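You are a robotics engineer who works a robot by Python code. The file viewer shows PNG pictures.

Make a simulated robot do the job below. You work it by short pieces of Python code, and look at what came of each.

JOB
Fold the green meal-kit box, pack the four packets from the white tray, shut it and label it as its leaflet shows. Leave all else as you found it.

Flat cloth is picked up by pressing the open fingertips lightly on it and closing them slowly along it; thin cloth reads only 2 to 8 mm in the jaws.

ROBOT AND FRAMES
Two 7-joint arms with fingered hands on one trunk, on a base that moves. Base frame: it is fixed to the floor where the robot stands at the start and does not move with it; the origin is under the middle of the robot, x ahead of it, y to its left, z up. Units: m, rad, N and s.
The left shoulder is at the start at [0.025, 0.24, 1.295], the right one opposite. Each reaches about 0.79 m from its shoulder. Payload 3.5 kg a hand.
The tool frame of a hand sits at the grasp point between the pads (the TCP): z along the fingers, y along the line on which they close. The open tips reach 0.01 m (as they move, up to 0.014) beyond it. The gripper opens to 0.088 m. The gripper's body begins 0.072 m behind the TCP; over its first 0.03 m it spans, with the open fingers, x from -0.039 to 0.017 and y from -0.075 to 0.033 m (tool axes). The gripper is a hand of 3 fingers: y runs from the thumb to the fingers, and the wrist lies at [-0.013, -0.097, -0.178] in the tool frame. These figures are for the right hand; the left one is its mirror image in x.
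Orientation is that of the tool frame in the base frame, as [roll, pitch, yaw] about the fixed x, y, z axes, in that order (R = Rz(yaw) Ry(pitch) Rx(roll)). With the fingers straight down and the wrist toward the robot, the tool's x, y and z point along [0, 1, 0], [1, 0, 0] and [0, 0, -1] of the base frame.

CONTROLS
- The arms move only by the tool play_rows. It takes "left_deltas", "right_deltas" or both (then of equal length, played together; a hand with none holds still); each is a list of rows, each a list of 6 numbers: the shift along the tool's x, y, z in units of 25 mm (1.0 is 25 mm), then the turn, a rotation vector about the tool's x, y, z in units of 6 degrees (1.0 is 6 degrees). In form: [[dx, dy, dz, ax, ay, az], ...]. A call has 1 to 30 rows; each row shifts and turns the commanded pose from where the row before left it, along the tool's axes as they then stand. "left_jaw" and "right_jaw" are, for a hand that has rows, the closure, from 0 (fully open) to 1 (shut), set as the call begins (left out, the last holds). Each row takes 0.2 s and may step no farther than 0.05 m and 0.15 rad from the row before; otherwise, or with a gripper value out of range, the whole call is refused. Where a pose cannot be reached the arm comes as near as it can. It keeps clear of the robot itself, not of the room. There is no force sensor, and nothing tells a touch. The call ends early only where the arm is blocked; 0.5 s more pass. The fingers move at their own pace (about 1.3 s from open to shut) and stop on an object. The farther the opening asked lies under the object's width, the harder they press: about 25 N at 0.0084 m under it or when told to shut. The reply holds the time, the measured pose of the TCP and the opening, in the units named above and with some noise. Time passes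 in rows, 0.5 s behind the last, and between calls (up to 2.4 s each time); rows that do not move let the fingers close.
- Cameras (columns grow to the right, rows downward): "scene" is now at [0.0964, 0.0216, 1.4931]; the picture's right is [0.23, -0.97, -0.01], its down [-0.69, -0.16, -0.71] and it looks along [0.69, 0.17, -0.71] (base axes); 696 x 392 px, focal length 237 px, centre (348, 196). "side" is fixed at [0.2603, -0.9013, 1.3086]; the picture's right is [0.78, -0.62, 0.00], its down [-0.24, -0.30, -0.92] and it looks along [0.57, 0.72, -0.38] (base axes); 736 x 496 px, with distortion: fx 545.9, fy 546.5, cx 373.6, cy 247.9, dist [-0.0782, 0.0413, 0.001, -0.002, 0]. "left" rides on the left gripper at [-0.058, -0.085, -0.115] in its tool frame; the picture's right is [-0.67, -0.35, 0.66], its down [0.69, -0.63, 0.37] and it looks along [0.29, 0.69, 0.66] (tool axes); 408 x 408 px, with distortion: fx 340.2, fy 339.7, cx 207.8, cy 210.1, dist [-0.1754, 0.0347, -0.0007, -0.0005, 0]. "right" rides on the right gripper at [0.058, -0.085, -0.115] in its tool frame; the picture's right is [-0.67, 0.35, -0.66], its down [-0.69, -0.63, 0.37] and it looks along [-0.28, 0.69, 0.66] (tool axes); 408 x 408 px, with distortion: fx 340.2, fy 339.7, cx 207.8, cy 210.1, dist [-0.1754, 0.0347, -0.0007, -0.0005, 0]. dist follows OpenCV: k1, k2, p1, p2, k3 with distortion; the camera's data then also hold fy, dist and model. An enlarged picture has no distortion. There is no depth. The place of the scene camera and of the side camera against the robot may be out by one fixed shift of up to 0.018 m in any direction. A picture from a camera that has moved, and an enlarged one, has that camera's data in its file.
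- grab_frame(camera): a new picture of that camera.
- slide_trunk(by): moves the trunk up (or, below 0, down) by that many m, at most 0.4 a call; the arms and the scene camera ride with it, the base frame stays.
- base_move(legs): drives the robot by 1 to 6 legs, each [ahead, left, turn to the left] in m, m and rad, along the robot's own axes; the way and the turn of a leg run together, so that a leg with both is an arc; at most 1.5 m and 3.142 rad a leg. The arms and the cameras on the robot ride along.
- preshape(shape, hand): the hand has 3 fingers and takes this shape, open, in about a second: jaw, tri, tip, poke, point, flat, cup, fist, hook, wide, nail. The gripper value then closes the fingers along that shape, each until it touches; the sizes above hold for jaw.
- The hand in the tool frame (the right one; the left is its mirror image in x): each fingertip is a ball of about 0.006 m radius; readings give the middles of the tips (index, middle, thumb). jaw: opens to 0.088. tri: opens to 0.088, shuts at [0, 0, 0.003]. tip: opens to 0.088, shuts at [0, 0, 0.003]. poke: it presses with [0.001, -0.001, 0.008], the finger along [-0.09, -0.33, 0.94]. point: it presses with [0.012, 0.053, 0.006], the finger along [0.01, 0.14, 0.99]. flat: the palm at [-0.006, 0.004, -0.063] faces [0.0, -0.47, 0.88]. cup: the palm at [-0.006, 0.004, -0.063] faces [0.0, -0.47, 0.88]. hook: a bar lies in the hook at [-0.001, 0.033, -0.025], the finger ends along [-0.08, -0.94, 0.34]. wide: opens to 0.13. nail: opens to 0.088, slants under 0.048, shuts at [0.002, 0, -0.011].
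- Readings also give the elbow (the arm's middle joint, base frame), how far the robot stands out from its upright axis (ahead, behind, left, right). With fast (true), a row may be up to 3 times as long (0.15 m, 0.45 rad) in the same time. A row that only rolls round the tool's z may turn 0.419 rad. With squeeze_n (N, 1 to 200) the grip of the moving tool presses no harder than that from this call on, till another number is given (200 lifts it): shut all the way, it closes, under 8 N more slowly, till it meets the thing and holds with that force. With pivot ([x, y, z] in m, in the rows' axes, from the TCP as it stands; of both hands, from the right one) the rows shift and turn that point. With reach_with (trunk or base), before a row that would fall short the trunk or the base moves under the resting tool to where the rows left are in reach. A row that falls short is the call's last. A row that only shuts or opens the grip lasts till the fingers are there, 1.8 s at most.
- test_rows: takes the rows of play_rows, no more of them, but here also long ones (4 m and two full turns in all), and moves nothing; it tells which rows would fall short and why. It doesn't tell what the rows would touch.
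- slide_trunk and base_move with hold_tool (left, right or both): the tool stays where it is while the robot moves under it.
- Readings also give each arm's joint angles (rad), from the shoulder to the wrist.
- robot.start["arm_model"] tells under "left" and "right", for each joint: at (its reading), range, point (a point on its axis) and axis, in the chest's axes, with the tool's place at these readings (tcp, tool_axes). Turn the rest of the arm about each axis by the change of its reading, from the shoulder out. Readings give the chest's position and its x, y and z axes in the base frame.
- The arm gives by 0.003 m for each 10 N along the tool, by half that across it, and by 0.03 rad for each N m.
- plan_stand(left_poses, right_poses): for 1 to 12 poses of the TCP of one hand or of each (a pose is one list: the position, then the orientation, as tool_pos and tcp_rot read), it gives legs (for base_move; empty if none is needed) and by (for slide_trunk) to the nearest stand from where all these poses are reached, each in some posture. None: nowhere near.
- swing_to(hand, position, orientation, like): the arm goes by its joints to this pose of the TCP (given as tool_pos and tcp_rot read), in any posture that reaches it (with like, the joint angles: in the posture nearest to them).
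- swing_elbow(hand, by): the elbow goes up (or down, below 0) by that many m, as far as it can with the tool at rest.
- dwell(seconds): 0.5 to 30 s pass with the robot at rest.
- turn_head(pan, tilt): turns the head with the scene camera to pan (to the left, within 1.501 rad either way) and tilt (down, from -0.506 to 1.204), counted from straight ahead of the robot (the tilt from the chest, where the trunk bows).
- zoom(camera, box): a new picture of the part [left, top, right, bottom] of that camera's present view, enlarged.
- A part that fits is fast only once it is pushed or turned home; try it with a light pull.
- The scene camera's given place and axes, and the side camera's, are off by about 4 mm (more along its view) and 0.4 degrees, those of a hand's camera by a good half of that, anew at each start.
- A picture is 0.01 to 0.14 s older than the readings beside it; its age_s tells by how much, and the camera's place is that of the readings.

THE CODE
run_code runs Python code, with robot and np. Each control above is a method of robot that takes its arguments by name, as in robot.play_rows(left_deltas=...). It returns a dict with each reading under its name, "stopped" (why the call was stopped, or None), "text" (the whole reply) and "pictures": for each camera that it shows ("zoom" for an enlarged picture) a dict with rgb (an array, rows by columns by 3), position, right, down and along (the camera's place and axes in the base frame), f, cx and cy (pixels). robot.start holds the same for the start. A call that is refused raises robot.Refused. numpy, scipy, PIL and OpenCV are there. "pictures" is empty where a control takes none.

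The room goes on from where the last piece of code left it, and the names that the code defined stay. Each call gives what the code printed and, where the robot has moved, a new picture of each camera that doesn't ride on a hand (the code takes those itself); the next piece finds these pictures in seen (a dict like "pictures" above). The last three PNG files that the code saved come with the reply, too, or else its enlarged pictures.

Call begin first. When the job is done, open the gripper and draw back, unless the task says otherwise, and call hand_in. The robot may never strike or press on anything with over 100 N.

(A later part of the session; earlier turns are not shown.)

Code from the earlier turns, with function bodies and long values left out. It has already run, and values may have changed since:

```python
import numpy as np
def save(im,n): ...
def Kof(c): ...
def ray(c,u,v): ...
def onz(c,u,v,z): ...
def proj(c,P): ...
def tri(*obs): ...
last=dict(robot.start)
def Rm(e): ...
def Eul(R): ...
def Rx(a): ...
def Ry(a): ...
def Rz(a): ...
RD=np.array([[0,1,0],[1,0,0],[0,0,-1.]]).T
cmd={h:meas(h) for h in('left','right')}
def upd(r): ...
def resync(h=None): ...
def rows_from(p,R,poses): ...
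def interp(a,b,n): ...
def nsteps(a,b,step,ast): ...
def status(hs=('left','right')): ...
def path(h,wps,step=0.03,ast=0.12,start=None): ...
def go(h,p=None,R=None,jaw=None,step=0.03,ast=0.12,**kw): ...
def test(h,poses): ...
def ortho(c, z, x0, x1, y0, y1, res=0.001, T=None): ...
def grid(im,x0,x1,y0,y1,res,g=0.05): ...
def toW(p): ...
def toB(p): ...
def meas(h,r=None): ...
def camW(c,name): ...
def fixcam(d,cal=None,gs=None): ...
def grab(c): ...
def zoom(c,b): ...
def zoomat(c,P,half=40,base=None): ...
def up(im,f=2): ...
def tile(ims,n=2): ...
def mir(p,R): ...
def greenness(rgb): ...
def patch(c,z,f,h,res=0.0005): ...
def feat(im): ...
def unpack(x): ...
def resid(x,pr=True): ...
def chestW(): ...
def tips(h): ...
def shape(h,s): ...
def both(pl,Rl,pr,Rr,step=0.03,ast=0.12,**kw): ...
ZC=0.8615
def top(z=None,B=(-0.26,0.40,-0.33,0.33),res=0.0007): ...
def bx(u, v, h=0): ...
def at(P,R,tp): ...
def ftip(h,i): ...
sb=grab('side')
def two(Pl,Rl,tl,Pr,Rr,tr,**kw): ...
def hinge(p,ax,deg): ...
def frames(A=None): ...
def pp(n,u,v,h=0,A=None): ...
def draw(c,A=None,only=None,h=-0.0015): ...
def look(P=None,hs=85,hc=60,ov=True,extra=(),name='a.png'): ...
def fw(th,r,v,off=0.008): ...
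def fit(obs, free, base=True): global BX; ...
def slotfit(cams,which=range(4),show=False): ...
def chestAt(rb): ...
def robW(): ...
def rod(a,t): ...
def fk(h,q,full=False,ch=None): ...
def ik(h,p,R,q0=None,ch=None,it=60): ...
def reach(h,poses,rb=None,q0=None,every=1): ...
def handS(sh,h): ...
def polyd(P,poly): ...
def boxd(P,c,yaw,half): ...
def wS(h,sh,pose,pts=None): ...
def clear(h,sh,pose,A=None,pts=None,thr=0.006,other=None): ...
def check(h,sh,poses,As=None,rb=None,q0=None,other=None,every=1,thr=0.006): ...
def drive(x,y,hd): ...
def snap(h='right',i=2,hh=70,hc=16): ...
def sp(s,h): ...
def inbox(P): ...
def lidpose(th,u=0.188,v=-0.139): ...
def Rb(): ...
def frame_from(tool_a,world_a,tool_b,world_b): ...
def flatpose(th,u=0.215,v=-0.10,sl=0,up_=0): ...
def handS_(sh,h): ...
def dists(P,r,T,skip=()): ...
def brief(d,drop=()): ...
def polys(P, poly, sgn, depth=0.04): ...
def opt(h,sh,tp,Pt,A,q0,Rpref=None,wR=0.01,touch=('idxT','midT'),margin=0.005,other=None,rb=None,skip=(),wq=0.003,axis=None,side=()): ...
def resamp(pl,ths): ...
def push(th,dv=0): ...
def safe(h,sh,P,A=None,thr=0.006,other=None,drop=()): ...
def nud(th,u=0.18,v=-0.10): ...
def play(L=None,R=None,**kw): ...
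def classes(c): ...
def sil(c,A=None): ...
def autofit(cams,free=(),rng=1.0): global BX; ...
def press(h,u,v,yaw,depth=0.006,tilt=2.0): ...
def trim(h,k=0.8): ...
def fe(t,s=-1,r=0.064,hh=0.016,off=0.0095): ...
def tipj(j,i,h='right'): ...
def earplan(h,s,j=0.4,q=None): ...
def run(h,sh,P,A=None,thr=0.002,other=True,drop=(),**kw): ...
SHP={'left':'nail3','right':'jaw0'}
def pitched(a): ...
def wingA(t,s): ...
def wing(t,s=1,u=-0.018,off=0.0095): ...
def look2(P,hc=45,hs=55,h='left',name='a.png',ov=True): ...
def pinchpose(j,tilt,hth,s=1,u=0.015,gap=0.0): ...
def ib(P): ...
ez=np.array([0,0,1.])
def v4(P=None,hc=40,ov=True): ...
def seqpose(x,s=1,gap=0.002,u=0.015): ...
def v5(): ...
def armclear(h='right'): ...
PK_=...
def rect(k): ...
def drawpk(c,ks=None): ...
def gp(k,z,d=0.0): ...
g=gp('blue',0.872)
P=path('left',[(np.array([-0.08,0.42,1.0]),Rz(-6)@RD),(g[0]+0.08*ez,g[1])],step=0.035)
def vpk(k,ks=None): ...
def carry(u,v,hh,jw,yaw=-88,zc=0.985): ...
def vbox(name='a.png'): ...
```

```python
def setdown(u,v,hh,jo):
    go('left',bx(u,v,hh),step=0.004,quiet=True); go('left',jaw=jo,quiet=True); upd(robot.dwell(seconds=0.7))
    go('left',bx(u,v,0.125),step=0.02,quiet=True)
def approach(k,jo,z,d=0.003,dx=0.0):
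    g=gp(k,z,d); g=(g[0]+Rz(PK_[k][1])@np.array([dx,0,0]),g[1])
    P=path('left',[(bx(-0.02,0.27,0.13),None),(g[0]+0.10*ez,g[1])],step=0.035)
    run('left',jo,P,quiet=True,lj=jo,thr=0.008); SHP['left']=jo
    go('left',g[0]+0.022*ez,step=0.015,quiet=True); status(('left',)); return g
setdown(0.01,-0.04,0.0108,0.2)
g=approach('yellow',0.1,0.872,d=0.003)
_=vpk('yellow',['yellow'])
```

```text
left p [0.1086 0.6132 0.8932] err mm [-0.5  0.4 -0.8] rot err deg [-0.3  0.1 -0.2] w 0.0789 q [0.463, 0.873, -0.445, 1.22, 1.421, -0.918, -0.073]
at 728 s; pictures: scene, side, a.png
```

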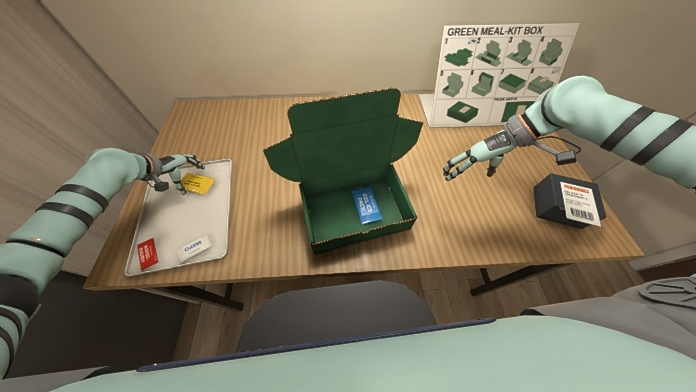

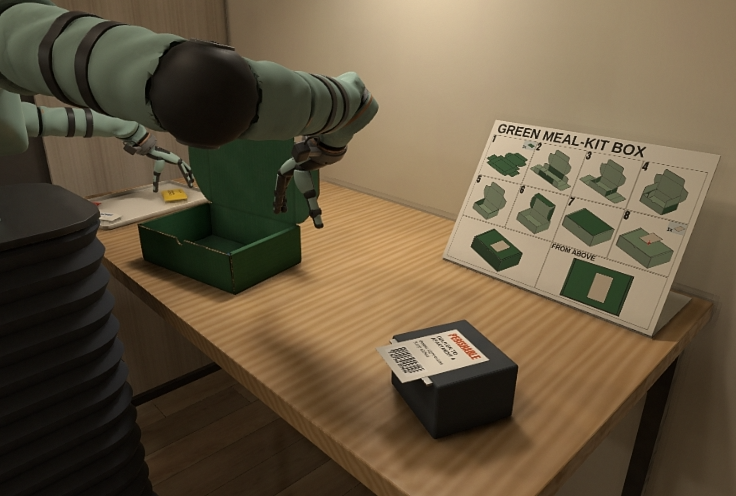

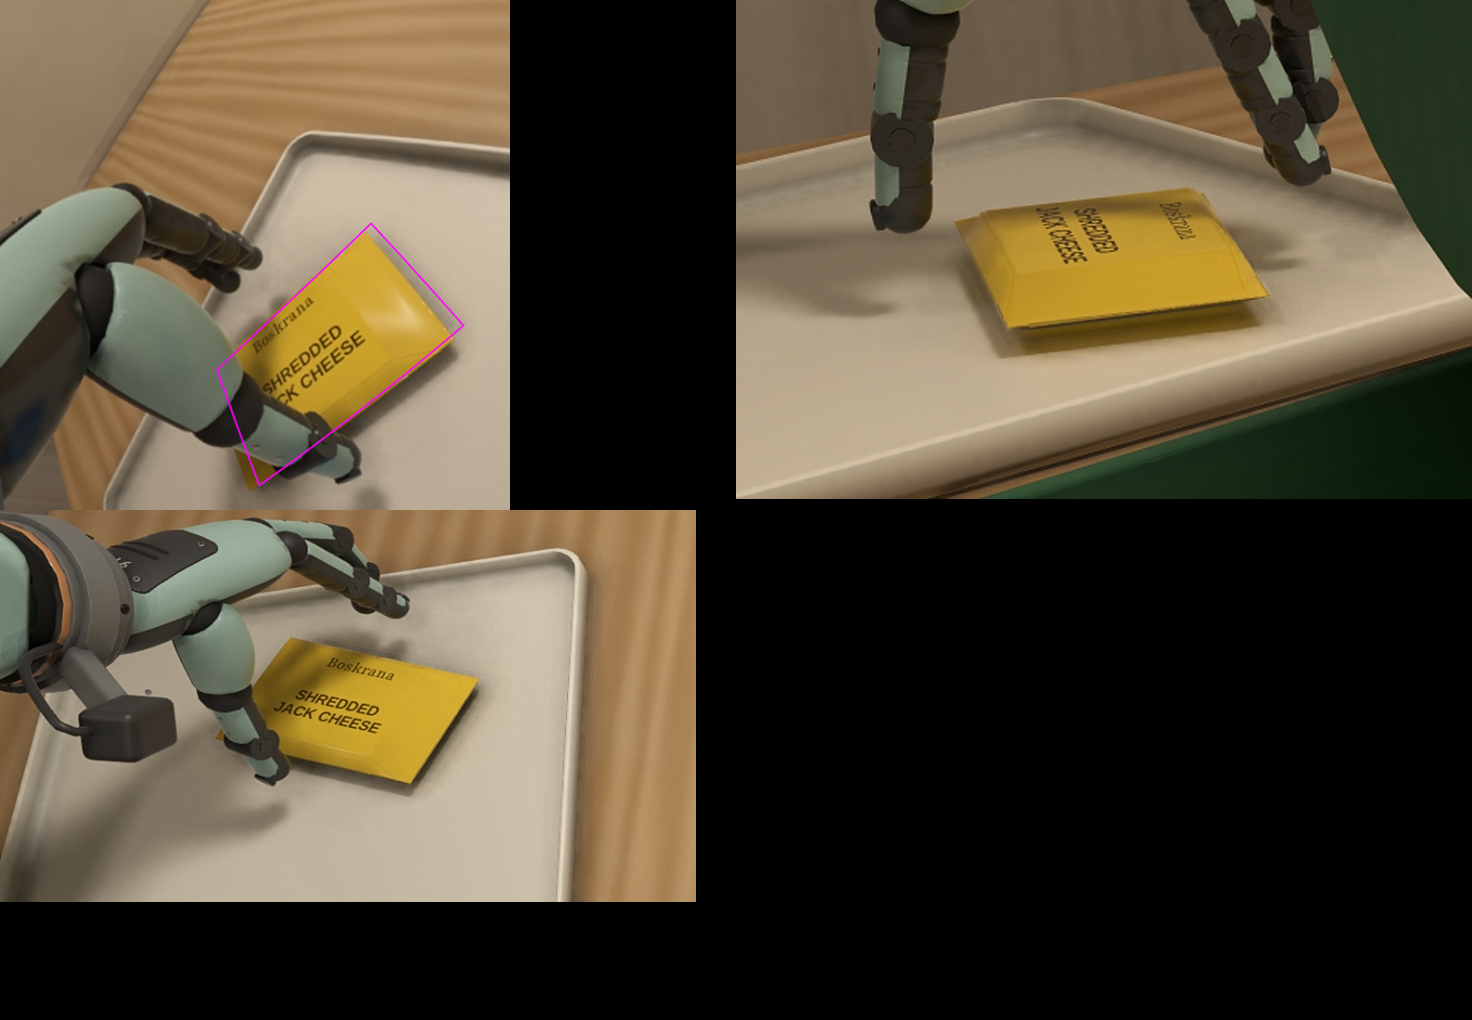

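```python
go('left',g[0]+[0,0,0.0003],step=0.006,quiet=True); status(('left',))
go('left',jaw=0.56,squeeze_n=10,quiet=True); upd(robot.dwell(seconds=0.8)); print(last['left_width'],np.array(last['left_fingertips']))
go('left',cmd['left'][0]+0.025*ez,step=0.005,quiet=True); print(last['left_width'],np.array(last['left_fingertips']))
_=vpk('yellow',['mayo'])
```

```text
left p [0.1087 0.613  0.8723] err mm [-0.4  0.2  0. ] rot err deg [-0.3 -0.  -0.1] w 0.0786 q [0.466, 0.831, -0.45, 1.147, 1.419, -0.874, -0.145]
0.0528 [[-0.005   0.0324  0.0032]
 [ 0.0097  0.0339  0.0033]
 [ 0.0004 -0.0344  0.0018]]
0.0533 [[-0.005   0.0324  0.0032]
 [ 0.0105  0.0329  0.0042]
 [-0.0003 -0.0339  0.0018]]
at 732 s; pictures: scene, side, a.png
```

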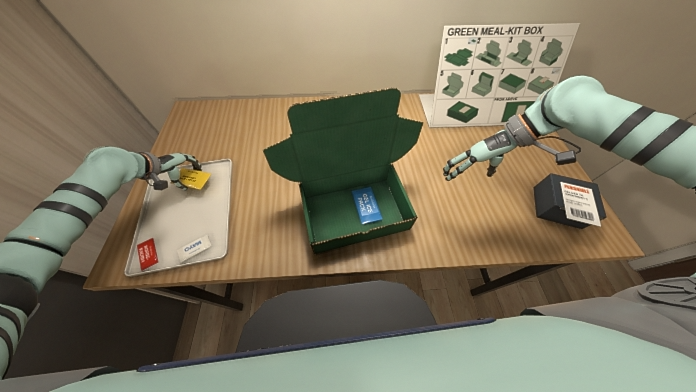

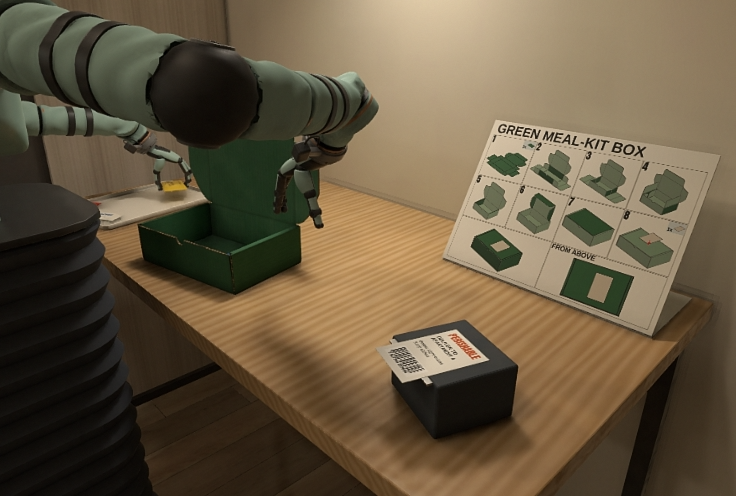

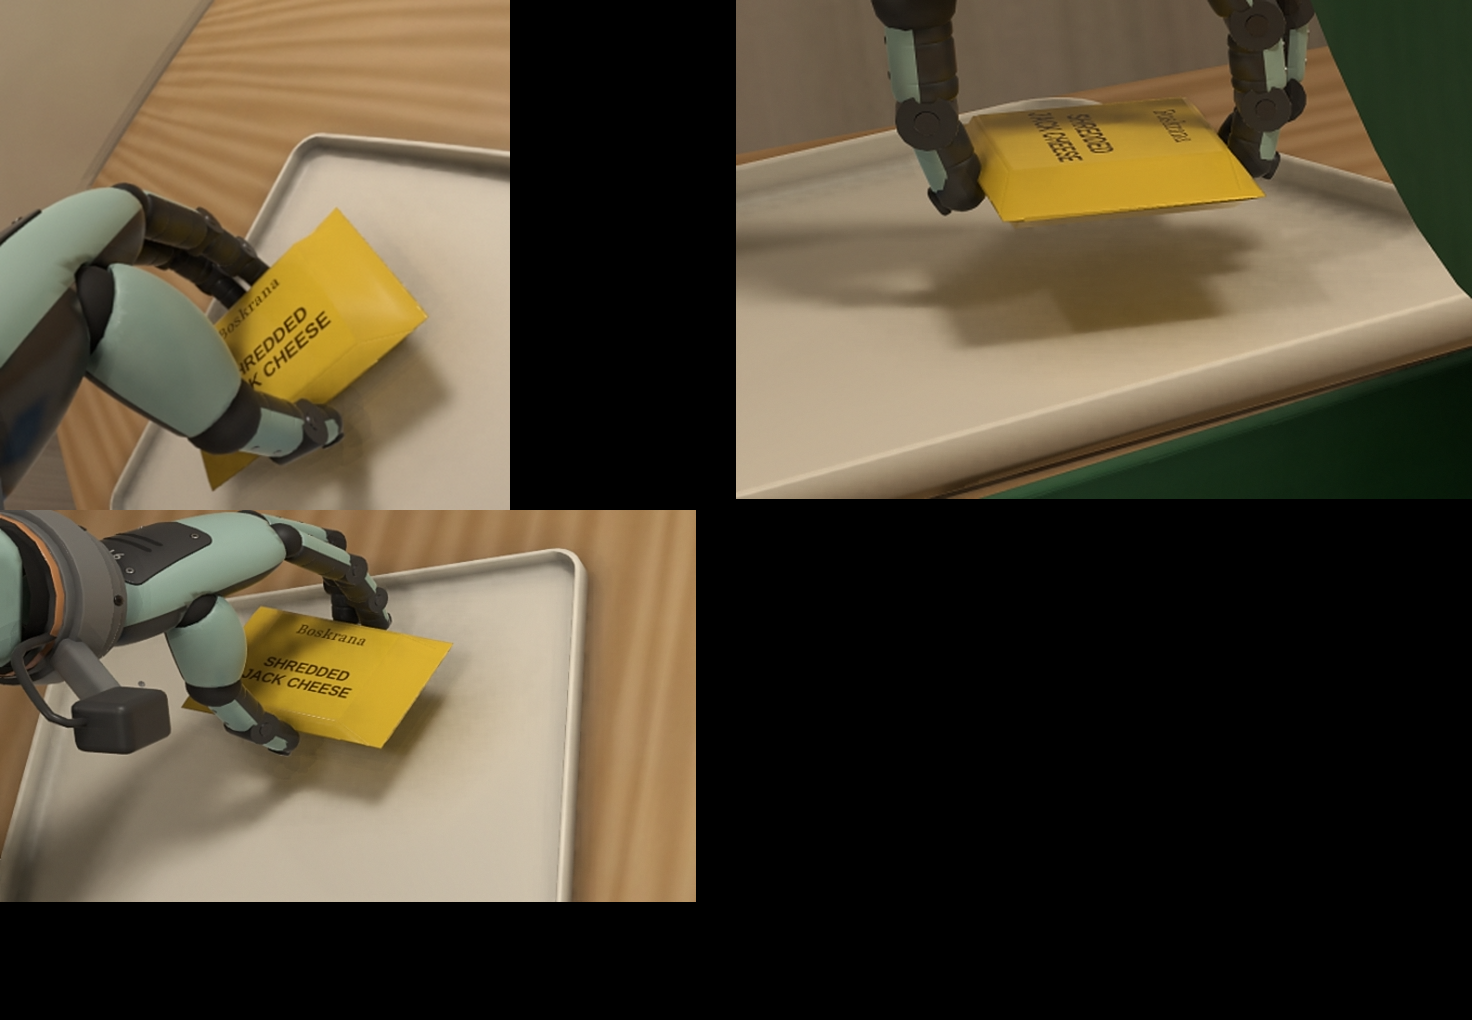

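```python
carry(0.012,0.05,0.0115,0.38)
setdown(0.012,0.05,0.0105,0.24)
g=approach('mayo',0.42,0.8715,d=0.0,dx=0.002)
upd(robot.dwell(seconds=0.5)); print(np.round(tips('left'),4))
_=vpk('mayo',['mayo','red'])
```

```text
width 0.035
left p [-0.0139  0.1958  0.8877] err mm [-1.3  2.5  2.7] rot err deg [-0.1  0.1 -0.3] w 0.0388 q [0.618, 0.396, -0.901, 1.59, 1.335, -1.203, -0.157]
left p [-0.0935  0.5648  0.8929] err mm [ 0.3  2.3 -0.6] rot err deg [-0.3 -0.1 -0.1] w 0.0507 q [-0.227, 0.784, -0.246, 2.166, 0.538, -1.485, 1.468]
[[-0.0631  0.5761  0.8908]
 [-0.0696  0.5882  0.8908]
 [-0.1214  0.5491  0.8907]]
at 753 s; pictures: scene, side, a.png
```

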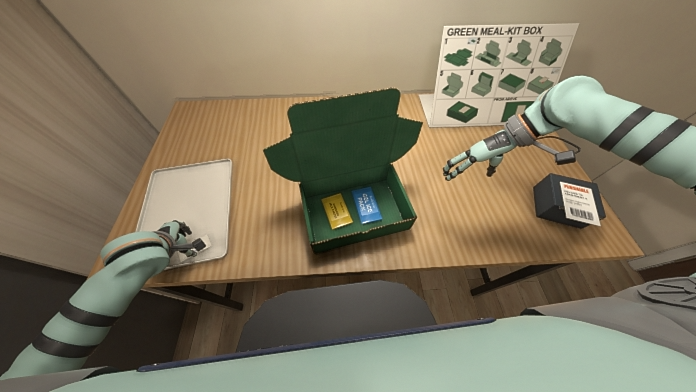

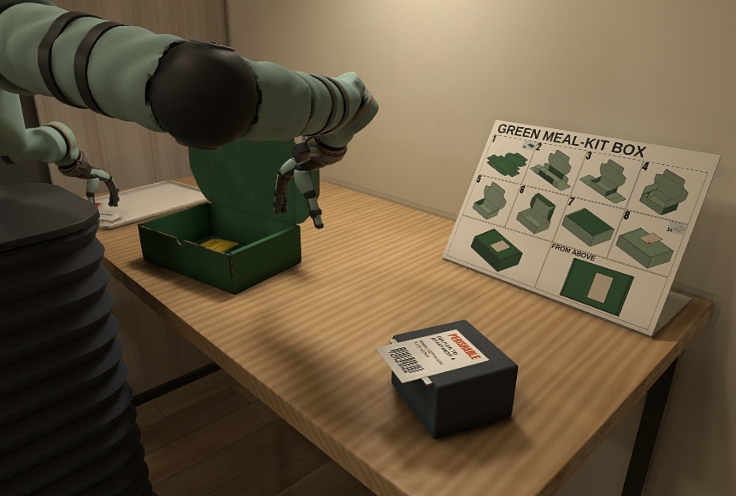

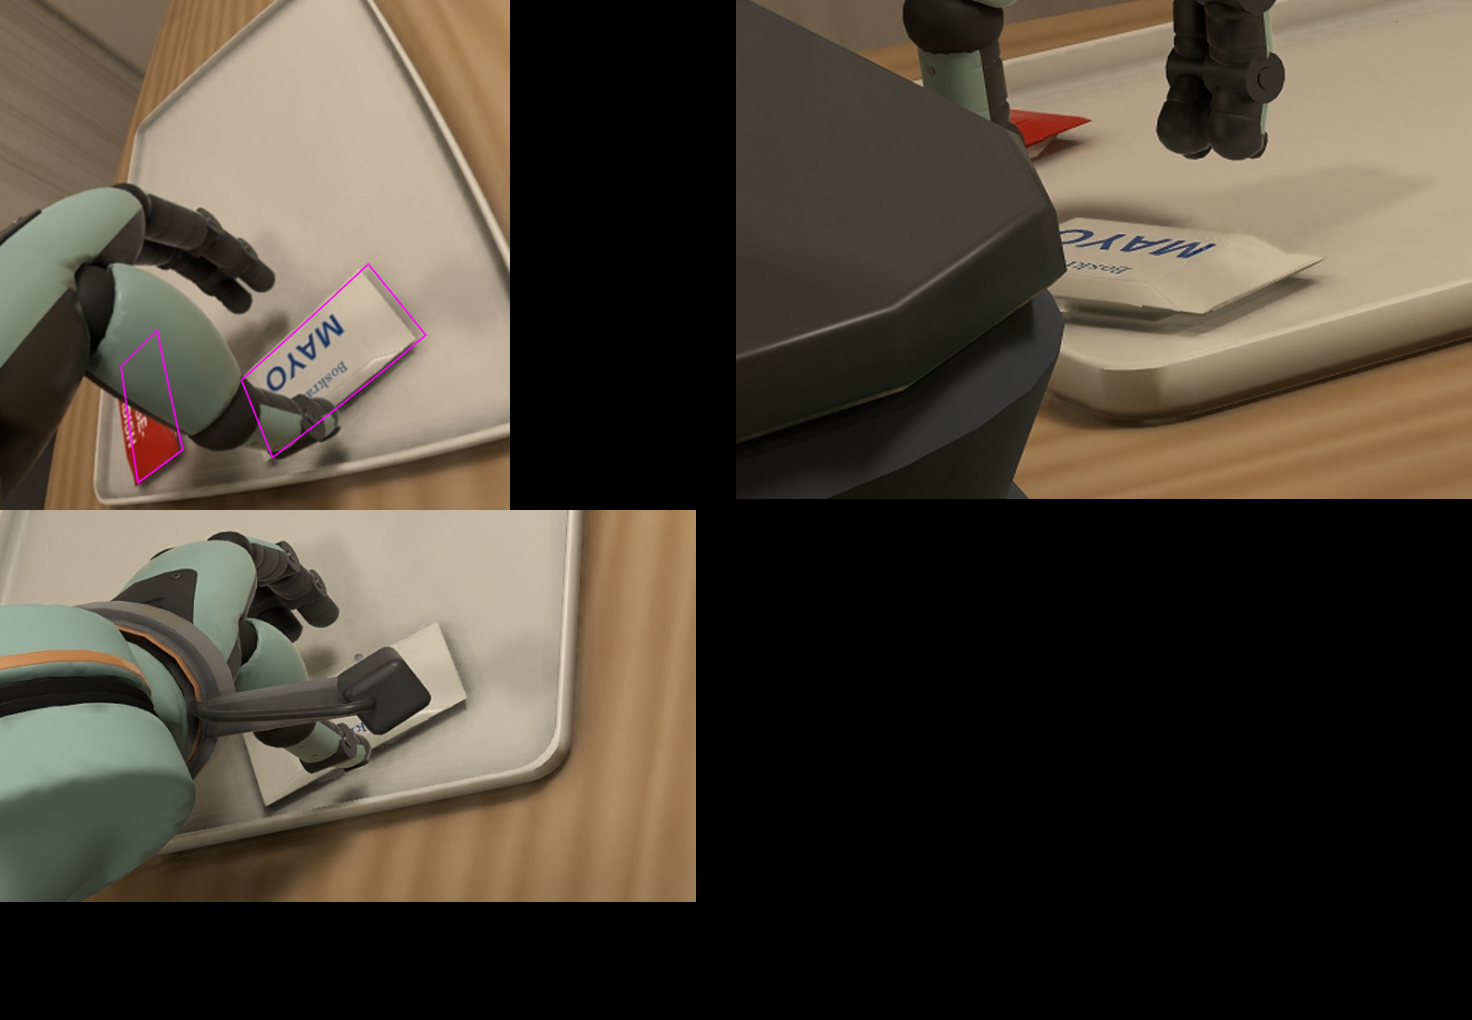

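```python
go('left',g[0]+[0,-0.002,0.0],step=0.005,quiet=True); status(('left',)); print(np.round(tips('left'),4))
go('left',jaw=0.72,squeeze_n=6,quiet=True); upd(robot.dwell(seconds=1.2)); print(last['left_width'],np.array(last['left_fingertips']))
go('left',cmd['left'][0]+0.025*ez+[0.003,0,0],step=0.005,quiet=True); upd(robot.dwell(seconds=1.0)); print(last['left_width'],np.array(last['left_fingertips']))
_=vpk('mayo',['red'])
```

```text
left p [-0.0933  0.5622  0.8747] err mm [0.4 1.8 3.2] rot err deg [-0.4 -0.  -0.1] w 0.0501 q [-0.222, 0.761, -0.279, 2.108, 0.48, -1.426, 1.456]
[[-0.063   0.5735  0.8723]
 [-0.0695  0.5857  0.8723]
 [-0.1209  0.5479  0.8715]]
0.0348 [[-0.005   0.0229  0.0028]
 [ 0.009   0.0234  0.0027]
 [ 0.0007 -0.0255  0.0026]]
0.0239 [[-0.005   0.0179  0.0042]
 [ 0.0092  0.0187  0.0029]
 [ 0.     -0.0191  0.0022]]
at 759 s; pictures: scene, side, a.png
```

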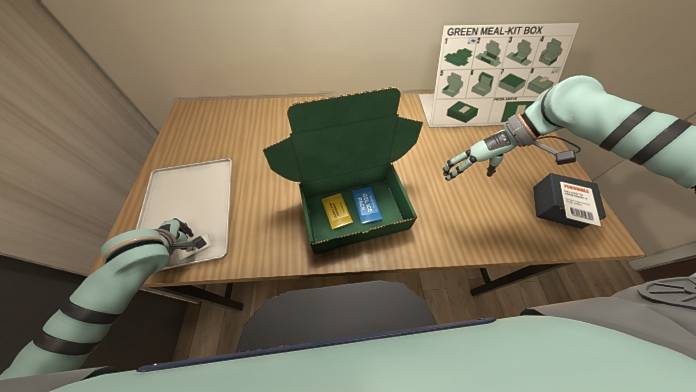

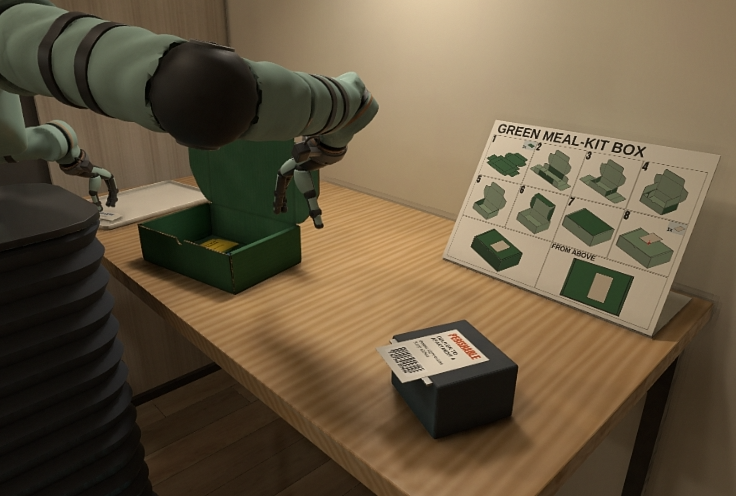

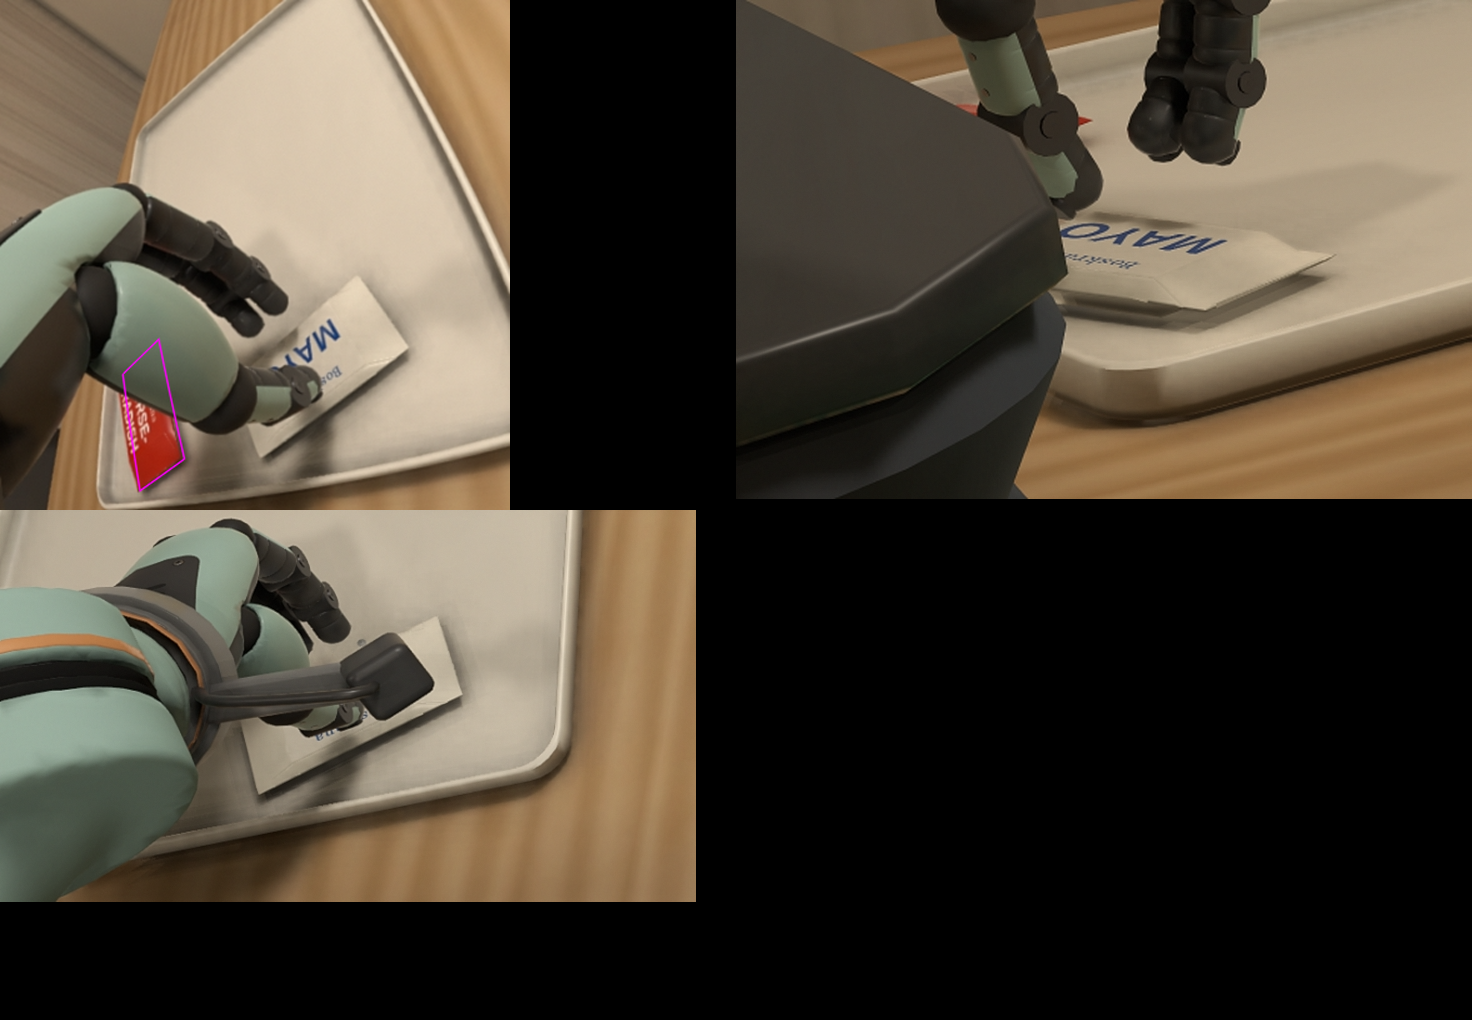

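```python
gl,a,b=_
C=np.array([onz(b,*p,0.8665) for p in [(440,107),(462,183),(258,285)]]); print(C)
c=(C[0]+C[2])/2; dlong=C[2]-C[1]; yw=np.degrees(np.arctan2(dlong[1],dlong[0]))-90; print(c,yw)
Ch=np.array([onz(gl,p[0]/1.25,p[1]/1.25,0.8665) for p in [(358,276),(409,349),(261,458)]]); print(Ch,(Ch[0]+Ch[2])/2)
PK_['mayo']=(tuple(c[:2]),yw,0.039)
g=gp('mayo',0.8705,0.0)
go('left',g[0]+0.022*ez,g[1],jaw=0.40,quiet=True); upd(robot.dwell(seconds=0.8)); status(('left',))
e=meas('left')[0]-cmd['left'][0]; e[2]=0
go('left',g[0]-e*0.7,step=0.004,quiet=True); status(('left',)); print(np.round(tips('left'),4),np.array(last['left_fingertips']))
_=vpk('mayo',['mayo'])
```

```text
[[-0.0566  0.5382  0.8665]
 [-0.0901  0.5217  0.8665]
 [-0.1268  0.5902  0.8665]]
[-0.0917  0.5642  0.8665] 28.140648519973126
[[-0.0577  0.5422  0.8665]
 [-0.0923  0.5242  0.8665]
 [-0.1275  0.5921  0.8665]] [-0.0926  0.5672  0.8665]
left p [-0.0925  0.5666  0.8923] err mm [-0.8  2.4 -0.2] rot err deg [-0.4  0.1  0. ] w 0.0523 q [-0.223, 0.806, -0.248, 2.161, 0.55, -1.457, 1.449]
left p [-0.0925  0.5629  0.8731] err mm [-1.3  0.3  2.6] rot err deg [-0.5 -0.  -0. ] w 0.0513 q [-0.218, 0.78, -0.281, 2.103, 0.494, -1.398, 1.433]
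[[-0.0614  0.5736  0.8701]
 [-0.0686  0.5861  0.8702]
 [-0.1199  0.5484  0.8698]] [[-0.0051  0.0324  0.0035]
 [ 0.0093  0.032   0.0033]
 [ 0.0002 -0.0311  0.0029]]
at 762 s; pictures: scene, side, a.png
```

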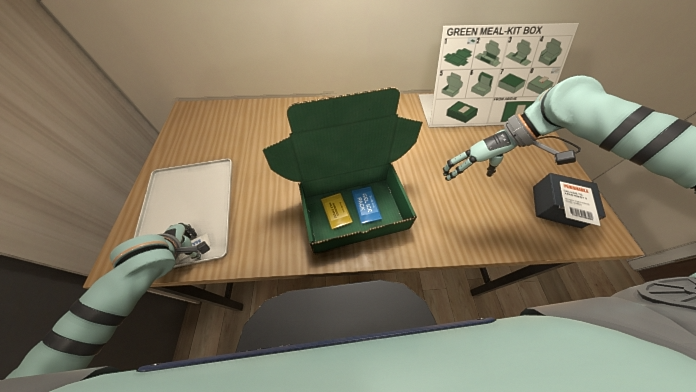

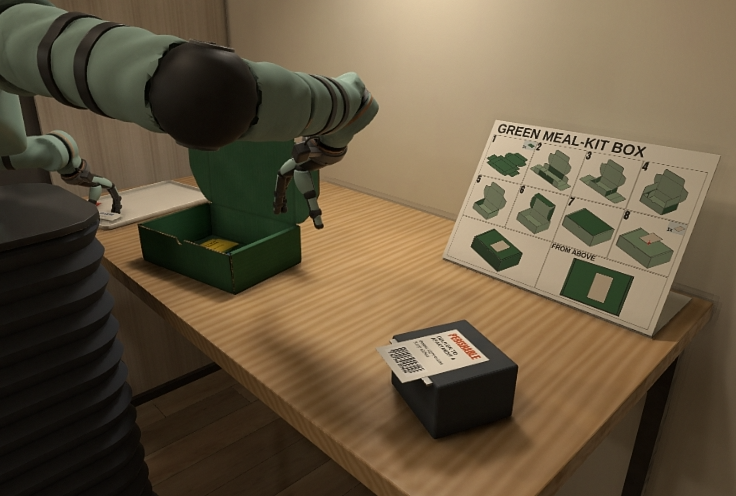

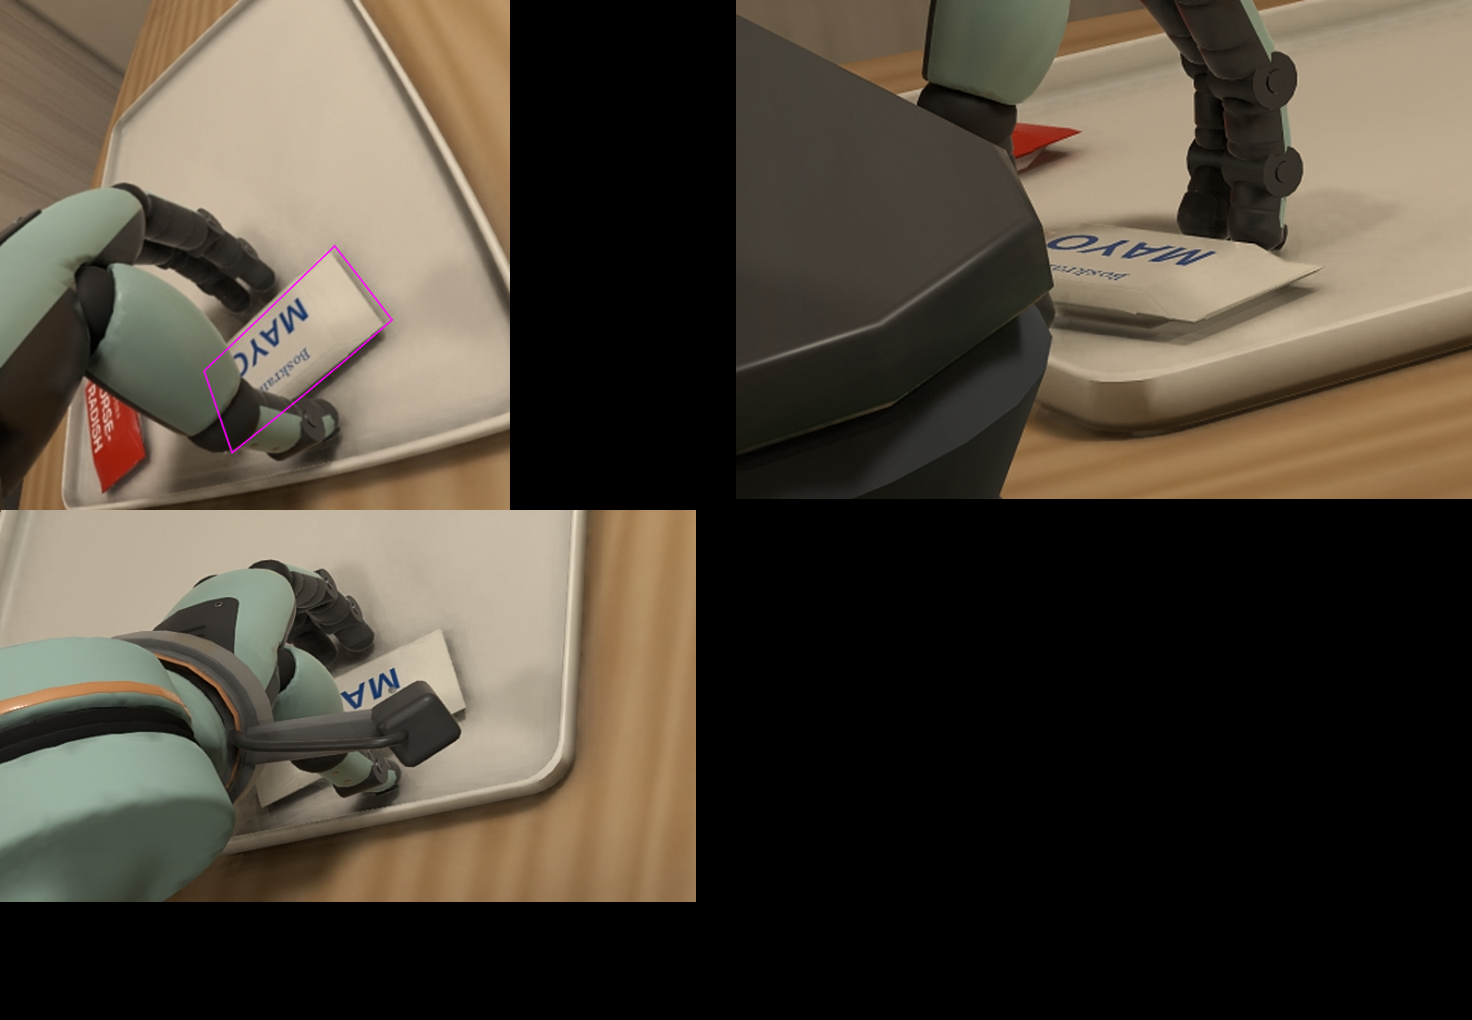

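```python
for i in range(2):
    go('left',cmd['left'][0]-0.0015*ez,step=0.004,quiet=True); print(np.round(meas('left')[0],4),np.round(cmd['left'][0],4),np.round(tips('left')[:,2],4),last['left_width'])
z=zoomat('side',[-0.075,0.575,0.867],9,sb); z2=zoom('left',[140,170,310,340]); save(tile([z['rgb'],z2['rgb']]),'a.png')
```

```text
[-0.0923  0.563   0.8734] [-0.0912  0.5625  0.869 ] [0.8702 0.8704 0.8701] 0.0537
[-0.0922  0.5632  0.8733] [-0.0912  0.5625  0.8675] [0.8701 0.8702 0.8701] 0.0541
at 763 s; pictures: scene, side, a.png
```

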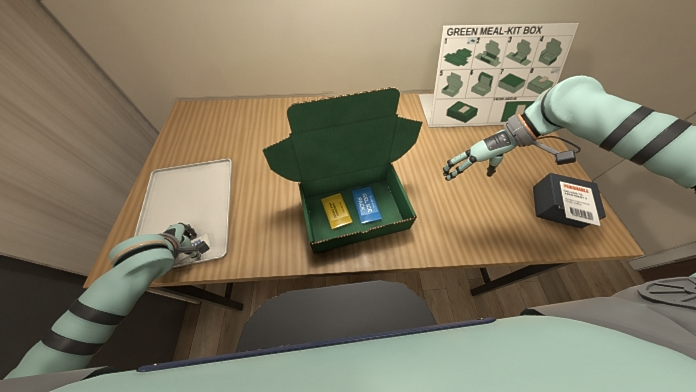

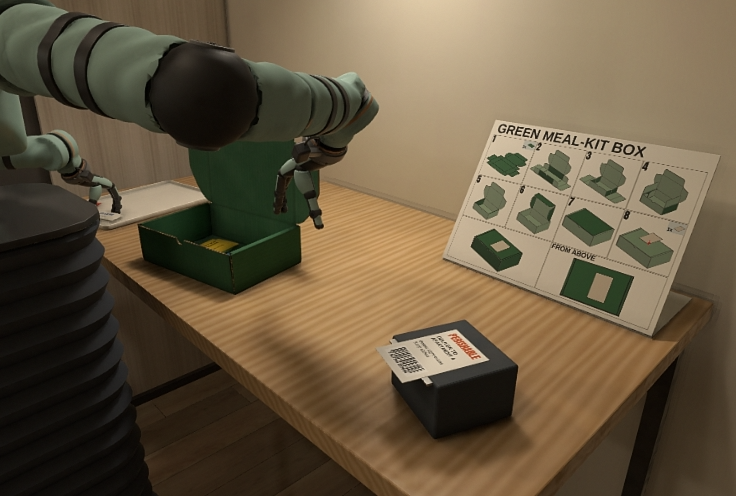

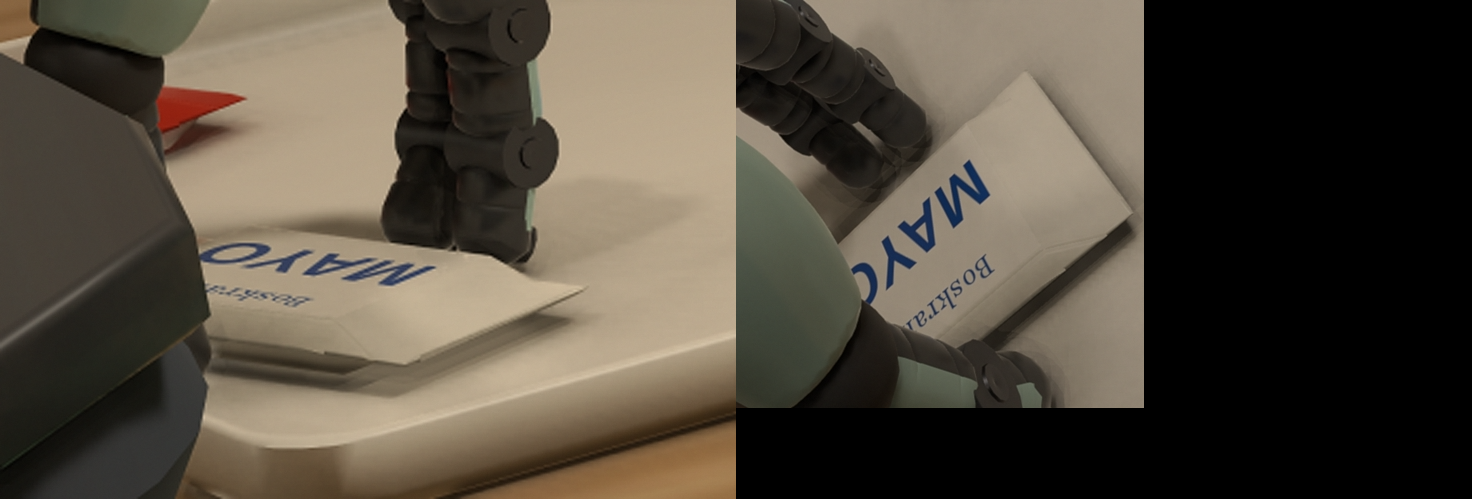

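```python
p0,R0=cmd['left']; dn=Rz(PK_['mayo'][1])@np.array([1,0,0.])
p1=np.r_[p0[:2],0.8738]
go('left',p1,quiet=True); go('left',jaw=0.56,quiet=True,squeeze_n=5); upd(robot.dwell(seconds=0.6)); print(last['left_width'])
go('left',p1+0.04*dn+[0.005,0,0],step=0.005,quiet=True); status(('left',))
go('left',jaw=0.42,quiet=True); upd(robot.dwell(seconds=0.6))
go('left',cmd['left'][0]+0.06*ez,step=0.015,quiet=True)
g=gp('red',0.8738,0.0)
go('left',g[0]+0.06*ez,g[1],step=0.025,quiet=True); go('left',g[0]+0.02*ez,step=0.015,quiet=True); status(('left',)); print(np.round(tips('left'),4))
gl,a,b=vpk('red',['red'])
```

```text
0.0387
left p [-0.0508  0.5827  0.8747] err mm [0.1 1.3 0.9] rot err deg [-0.5  0.1 -0.1] w 0.0388 q [-0.096, 0.798, -0.281, 1.976, 0.562, -1.368, 1.388]
left p [-0.1027  0.6765  0.8937] err mm [-0.2  0.  -0.1] rot err deg [-0.   0.   0.1] w 0.0526 q [-0.026, 1.208, -0.264, 1.41, 2.314, -1.283, -1.175]
[[-0.0927  0.6461  0.8911]
 [-0.0802  0.6525  0.8915]
 [-0.117   0.7049  0.8895]]
at 775 s; pictures: scene, side, a.png
```

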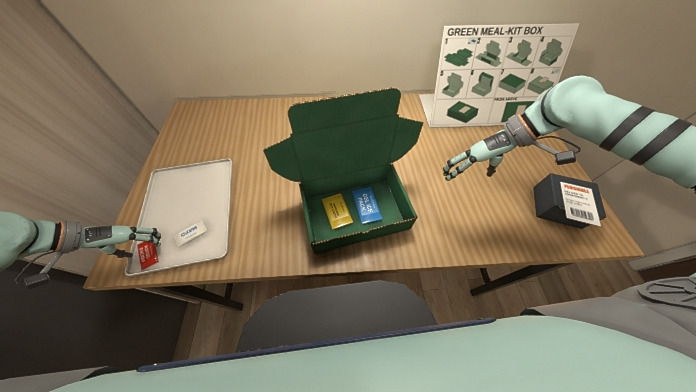

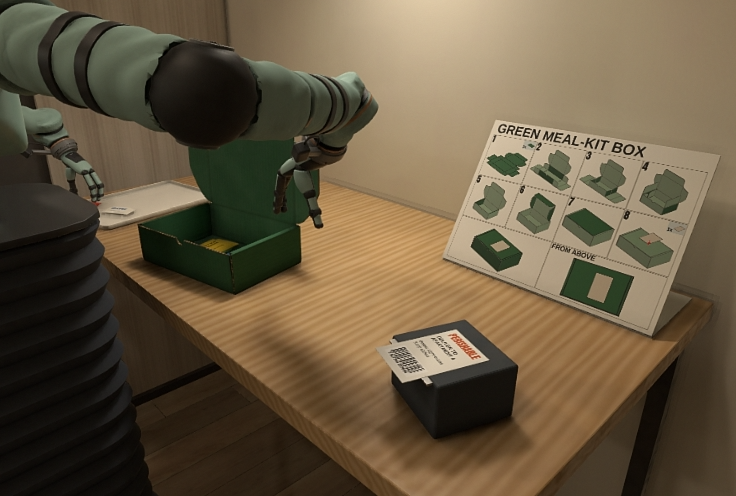

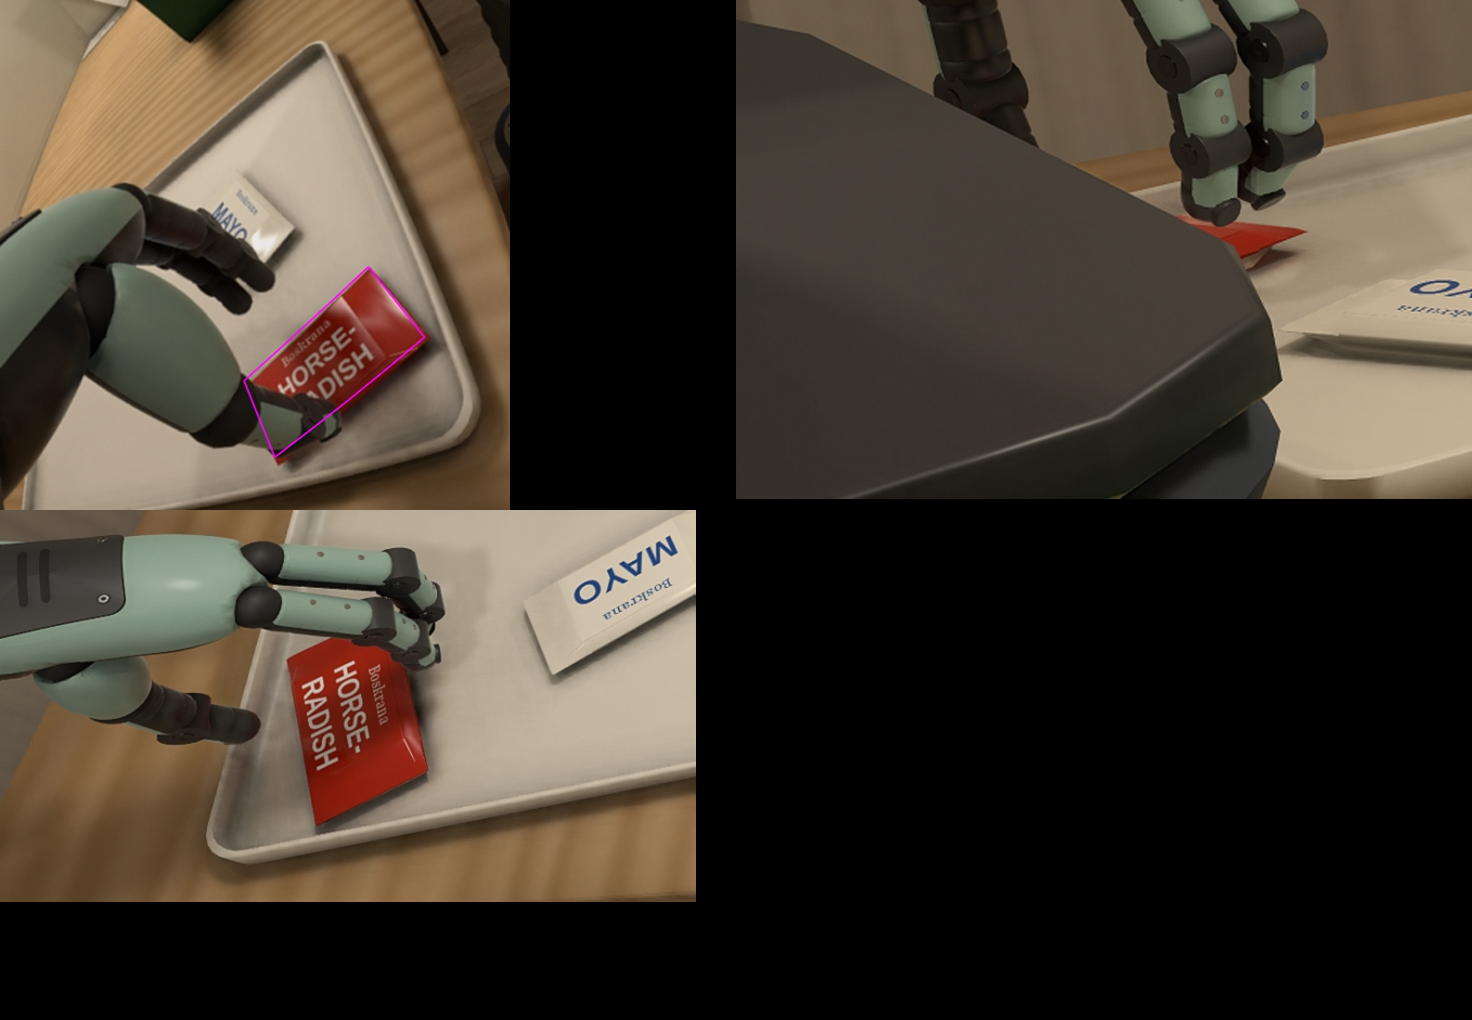

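```python
dn=Rz(PK_['red'][1])@np.array([1,0,0.])
go('left',g[0]-0.001*dn+0.0007*ez,step=0.004,quiet=True); status(('left',)); print(np.round(tips('left'),4))
go('left',jaw=0.56,quiet=True,squeeze_n=5); upd(robot.dwell(seconds=0.6)); print(last['left_width'])
go('left',cmd['left'][0]+0.018*dn,step=0.004,quiet=True)
go('left',jaw=0.46,quiet=True); upd(robot.dwell(seconds=0.6))
go('left',cmd['left'][0]+0.05*ez,step=0.015,quiet=True)
go('left',np.array([0.03,0.66,0.97]),Rz(-45)@RD,step=0.03,quiet=True)
shape('left','nail'); go('left',jaw=0.46,quiet=True)
tb3=zoomat('scene',[-0.07,0.62,0.866],34)
B3=(-0.16,0.0,0.52,0.74); save(grid(ortho(tb3,0.8665,*B3,0.00025),*B3,0.00025),'a.png')
print(last['left_width'],np.array(last['left_fingertips']))
```

```text
left p [-0.1035  0.6805  0.8736] err mm [-0.6  3.2 -0.9] rot err deg [-0.  -0.   0.1] w 0.0526 q [-0.005, 1.159, -0.279, 1.342, 2.297, -1.293, -1.218]
[[-0.0935  0.6501  0.871 ]
 [-0.081   0.6565  0.8715]
 [-0.1178  0.7089  0.8694]]
0.039
0.0459 [[-0.0007  0.0273 -0.0109]
 [ 0.0078 -0.0028 -0.0408]
 [ 0.0002 -0.0279 -0.0102]]
at 788 s; pictures: scene, side, a.png
```

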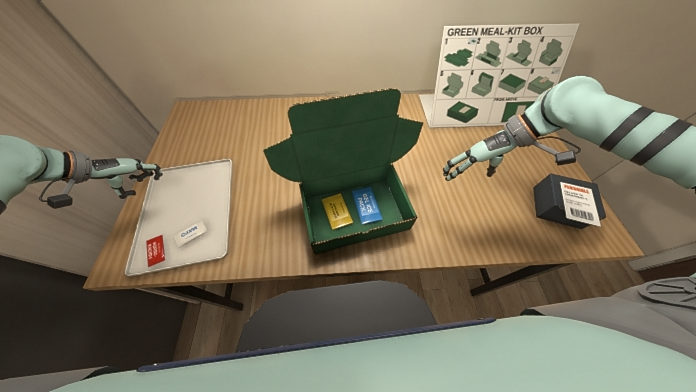

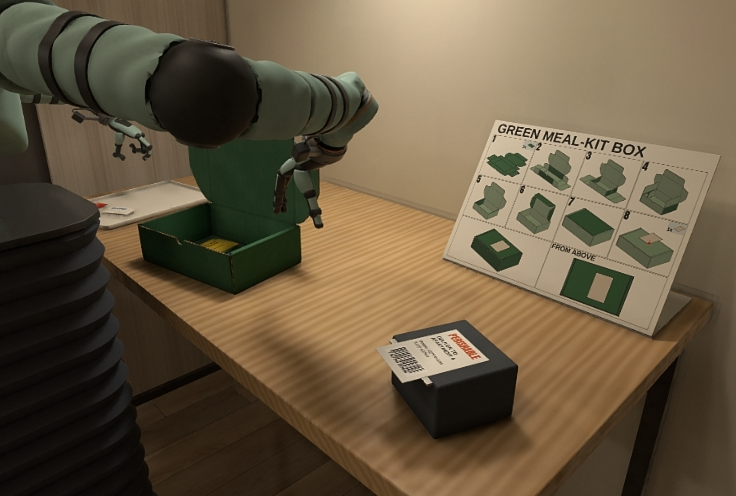

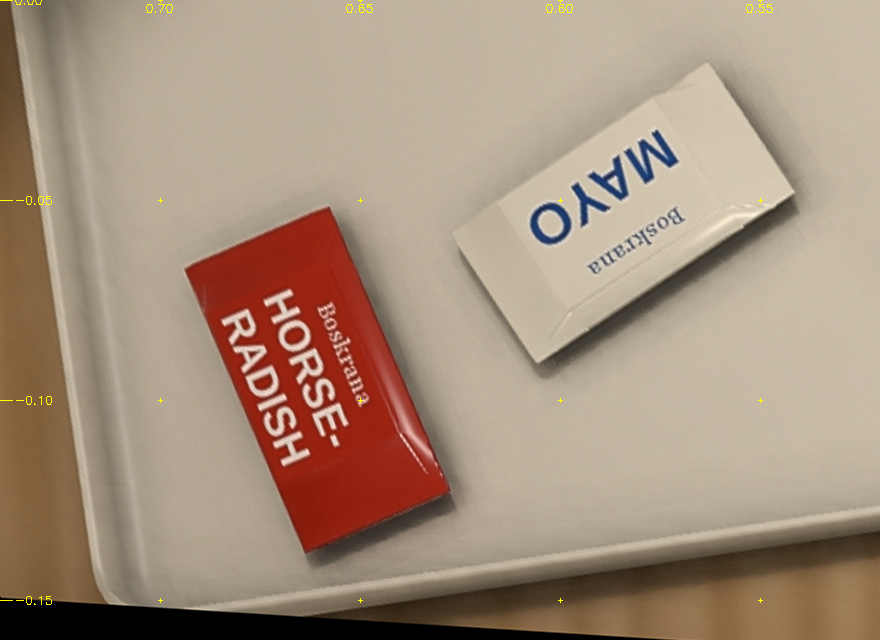

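```python
PK_['mayo']=((-0.0533,0.584),34.0,0.039); PK_['red']=((-0.095,0.6605),-66.9,0.039)
def naildown(k,off=(-0.0005,0.0025)):
    c,yw,w=PK_[k]; R=Rz(yw)@RD; p=np.r_[np.array(c)+off,0.859]
    go('left',p+0.07*ez,R,step=0.03,quiet=True,jaw=0.45); go('left',p+0.018*ez,step=0.015,quiet=True)
    e=meas('left')[0]-cmd['left'][0]; e[2]=0; p=p-0.7*e
    go('left',p+0.006*ez,step=0.005,quiet=True); print(np.round(meas('left')[0],4),np.round(cmd['left'][0],4),np.round(tips('left')[[0,2],2],4))
    for i in range(5):
        go('left',cmd['left'][0]-0.002*ez,quiet=True); m_=meas('left')[0]; print(np.round(m_,4),np.round(cmd['left'][0][2],4),np.round(tips('left')[[0,2],2],4),last['left_width'])
        if m_[2]-cmd['left'][0][2]>0.0028: break
naildown('mayo')
gl,a,b=vpk('mayo',['mayo'])
```

```text
[-0.0533  0.5866  0.8644] [-0.0541  0.5853  0.865 ] [0.8764 0.8749]
[-0.0544  0.5859  0.8625] 0.863 [0.8745 0.873 ] 0.0478
[-0.0535  0.5848  0.8597] 0.861 [0.8717 0.8702] 0.0478
[-0.0536  0.5839  0.8604] 0.859 [0.8724 0.8712] 0.0478
[-0.0536  0.5837  0.8602] 0.857 [0.8721 0.8711] 0.0478
at 795 s; pictures: scene, side, a.png
```

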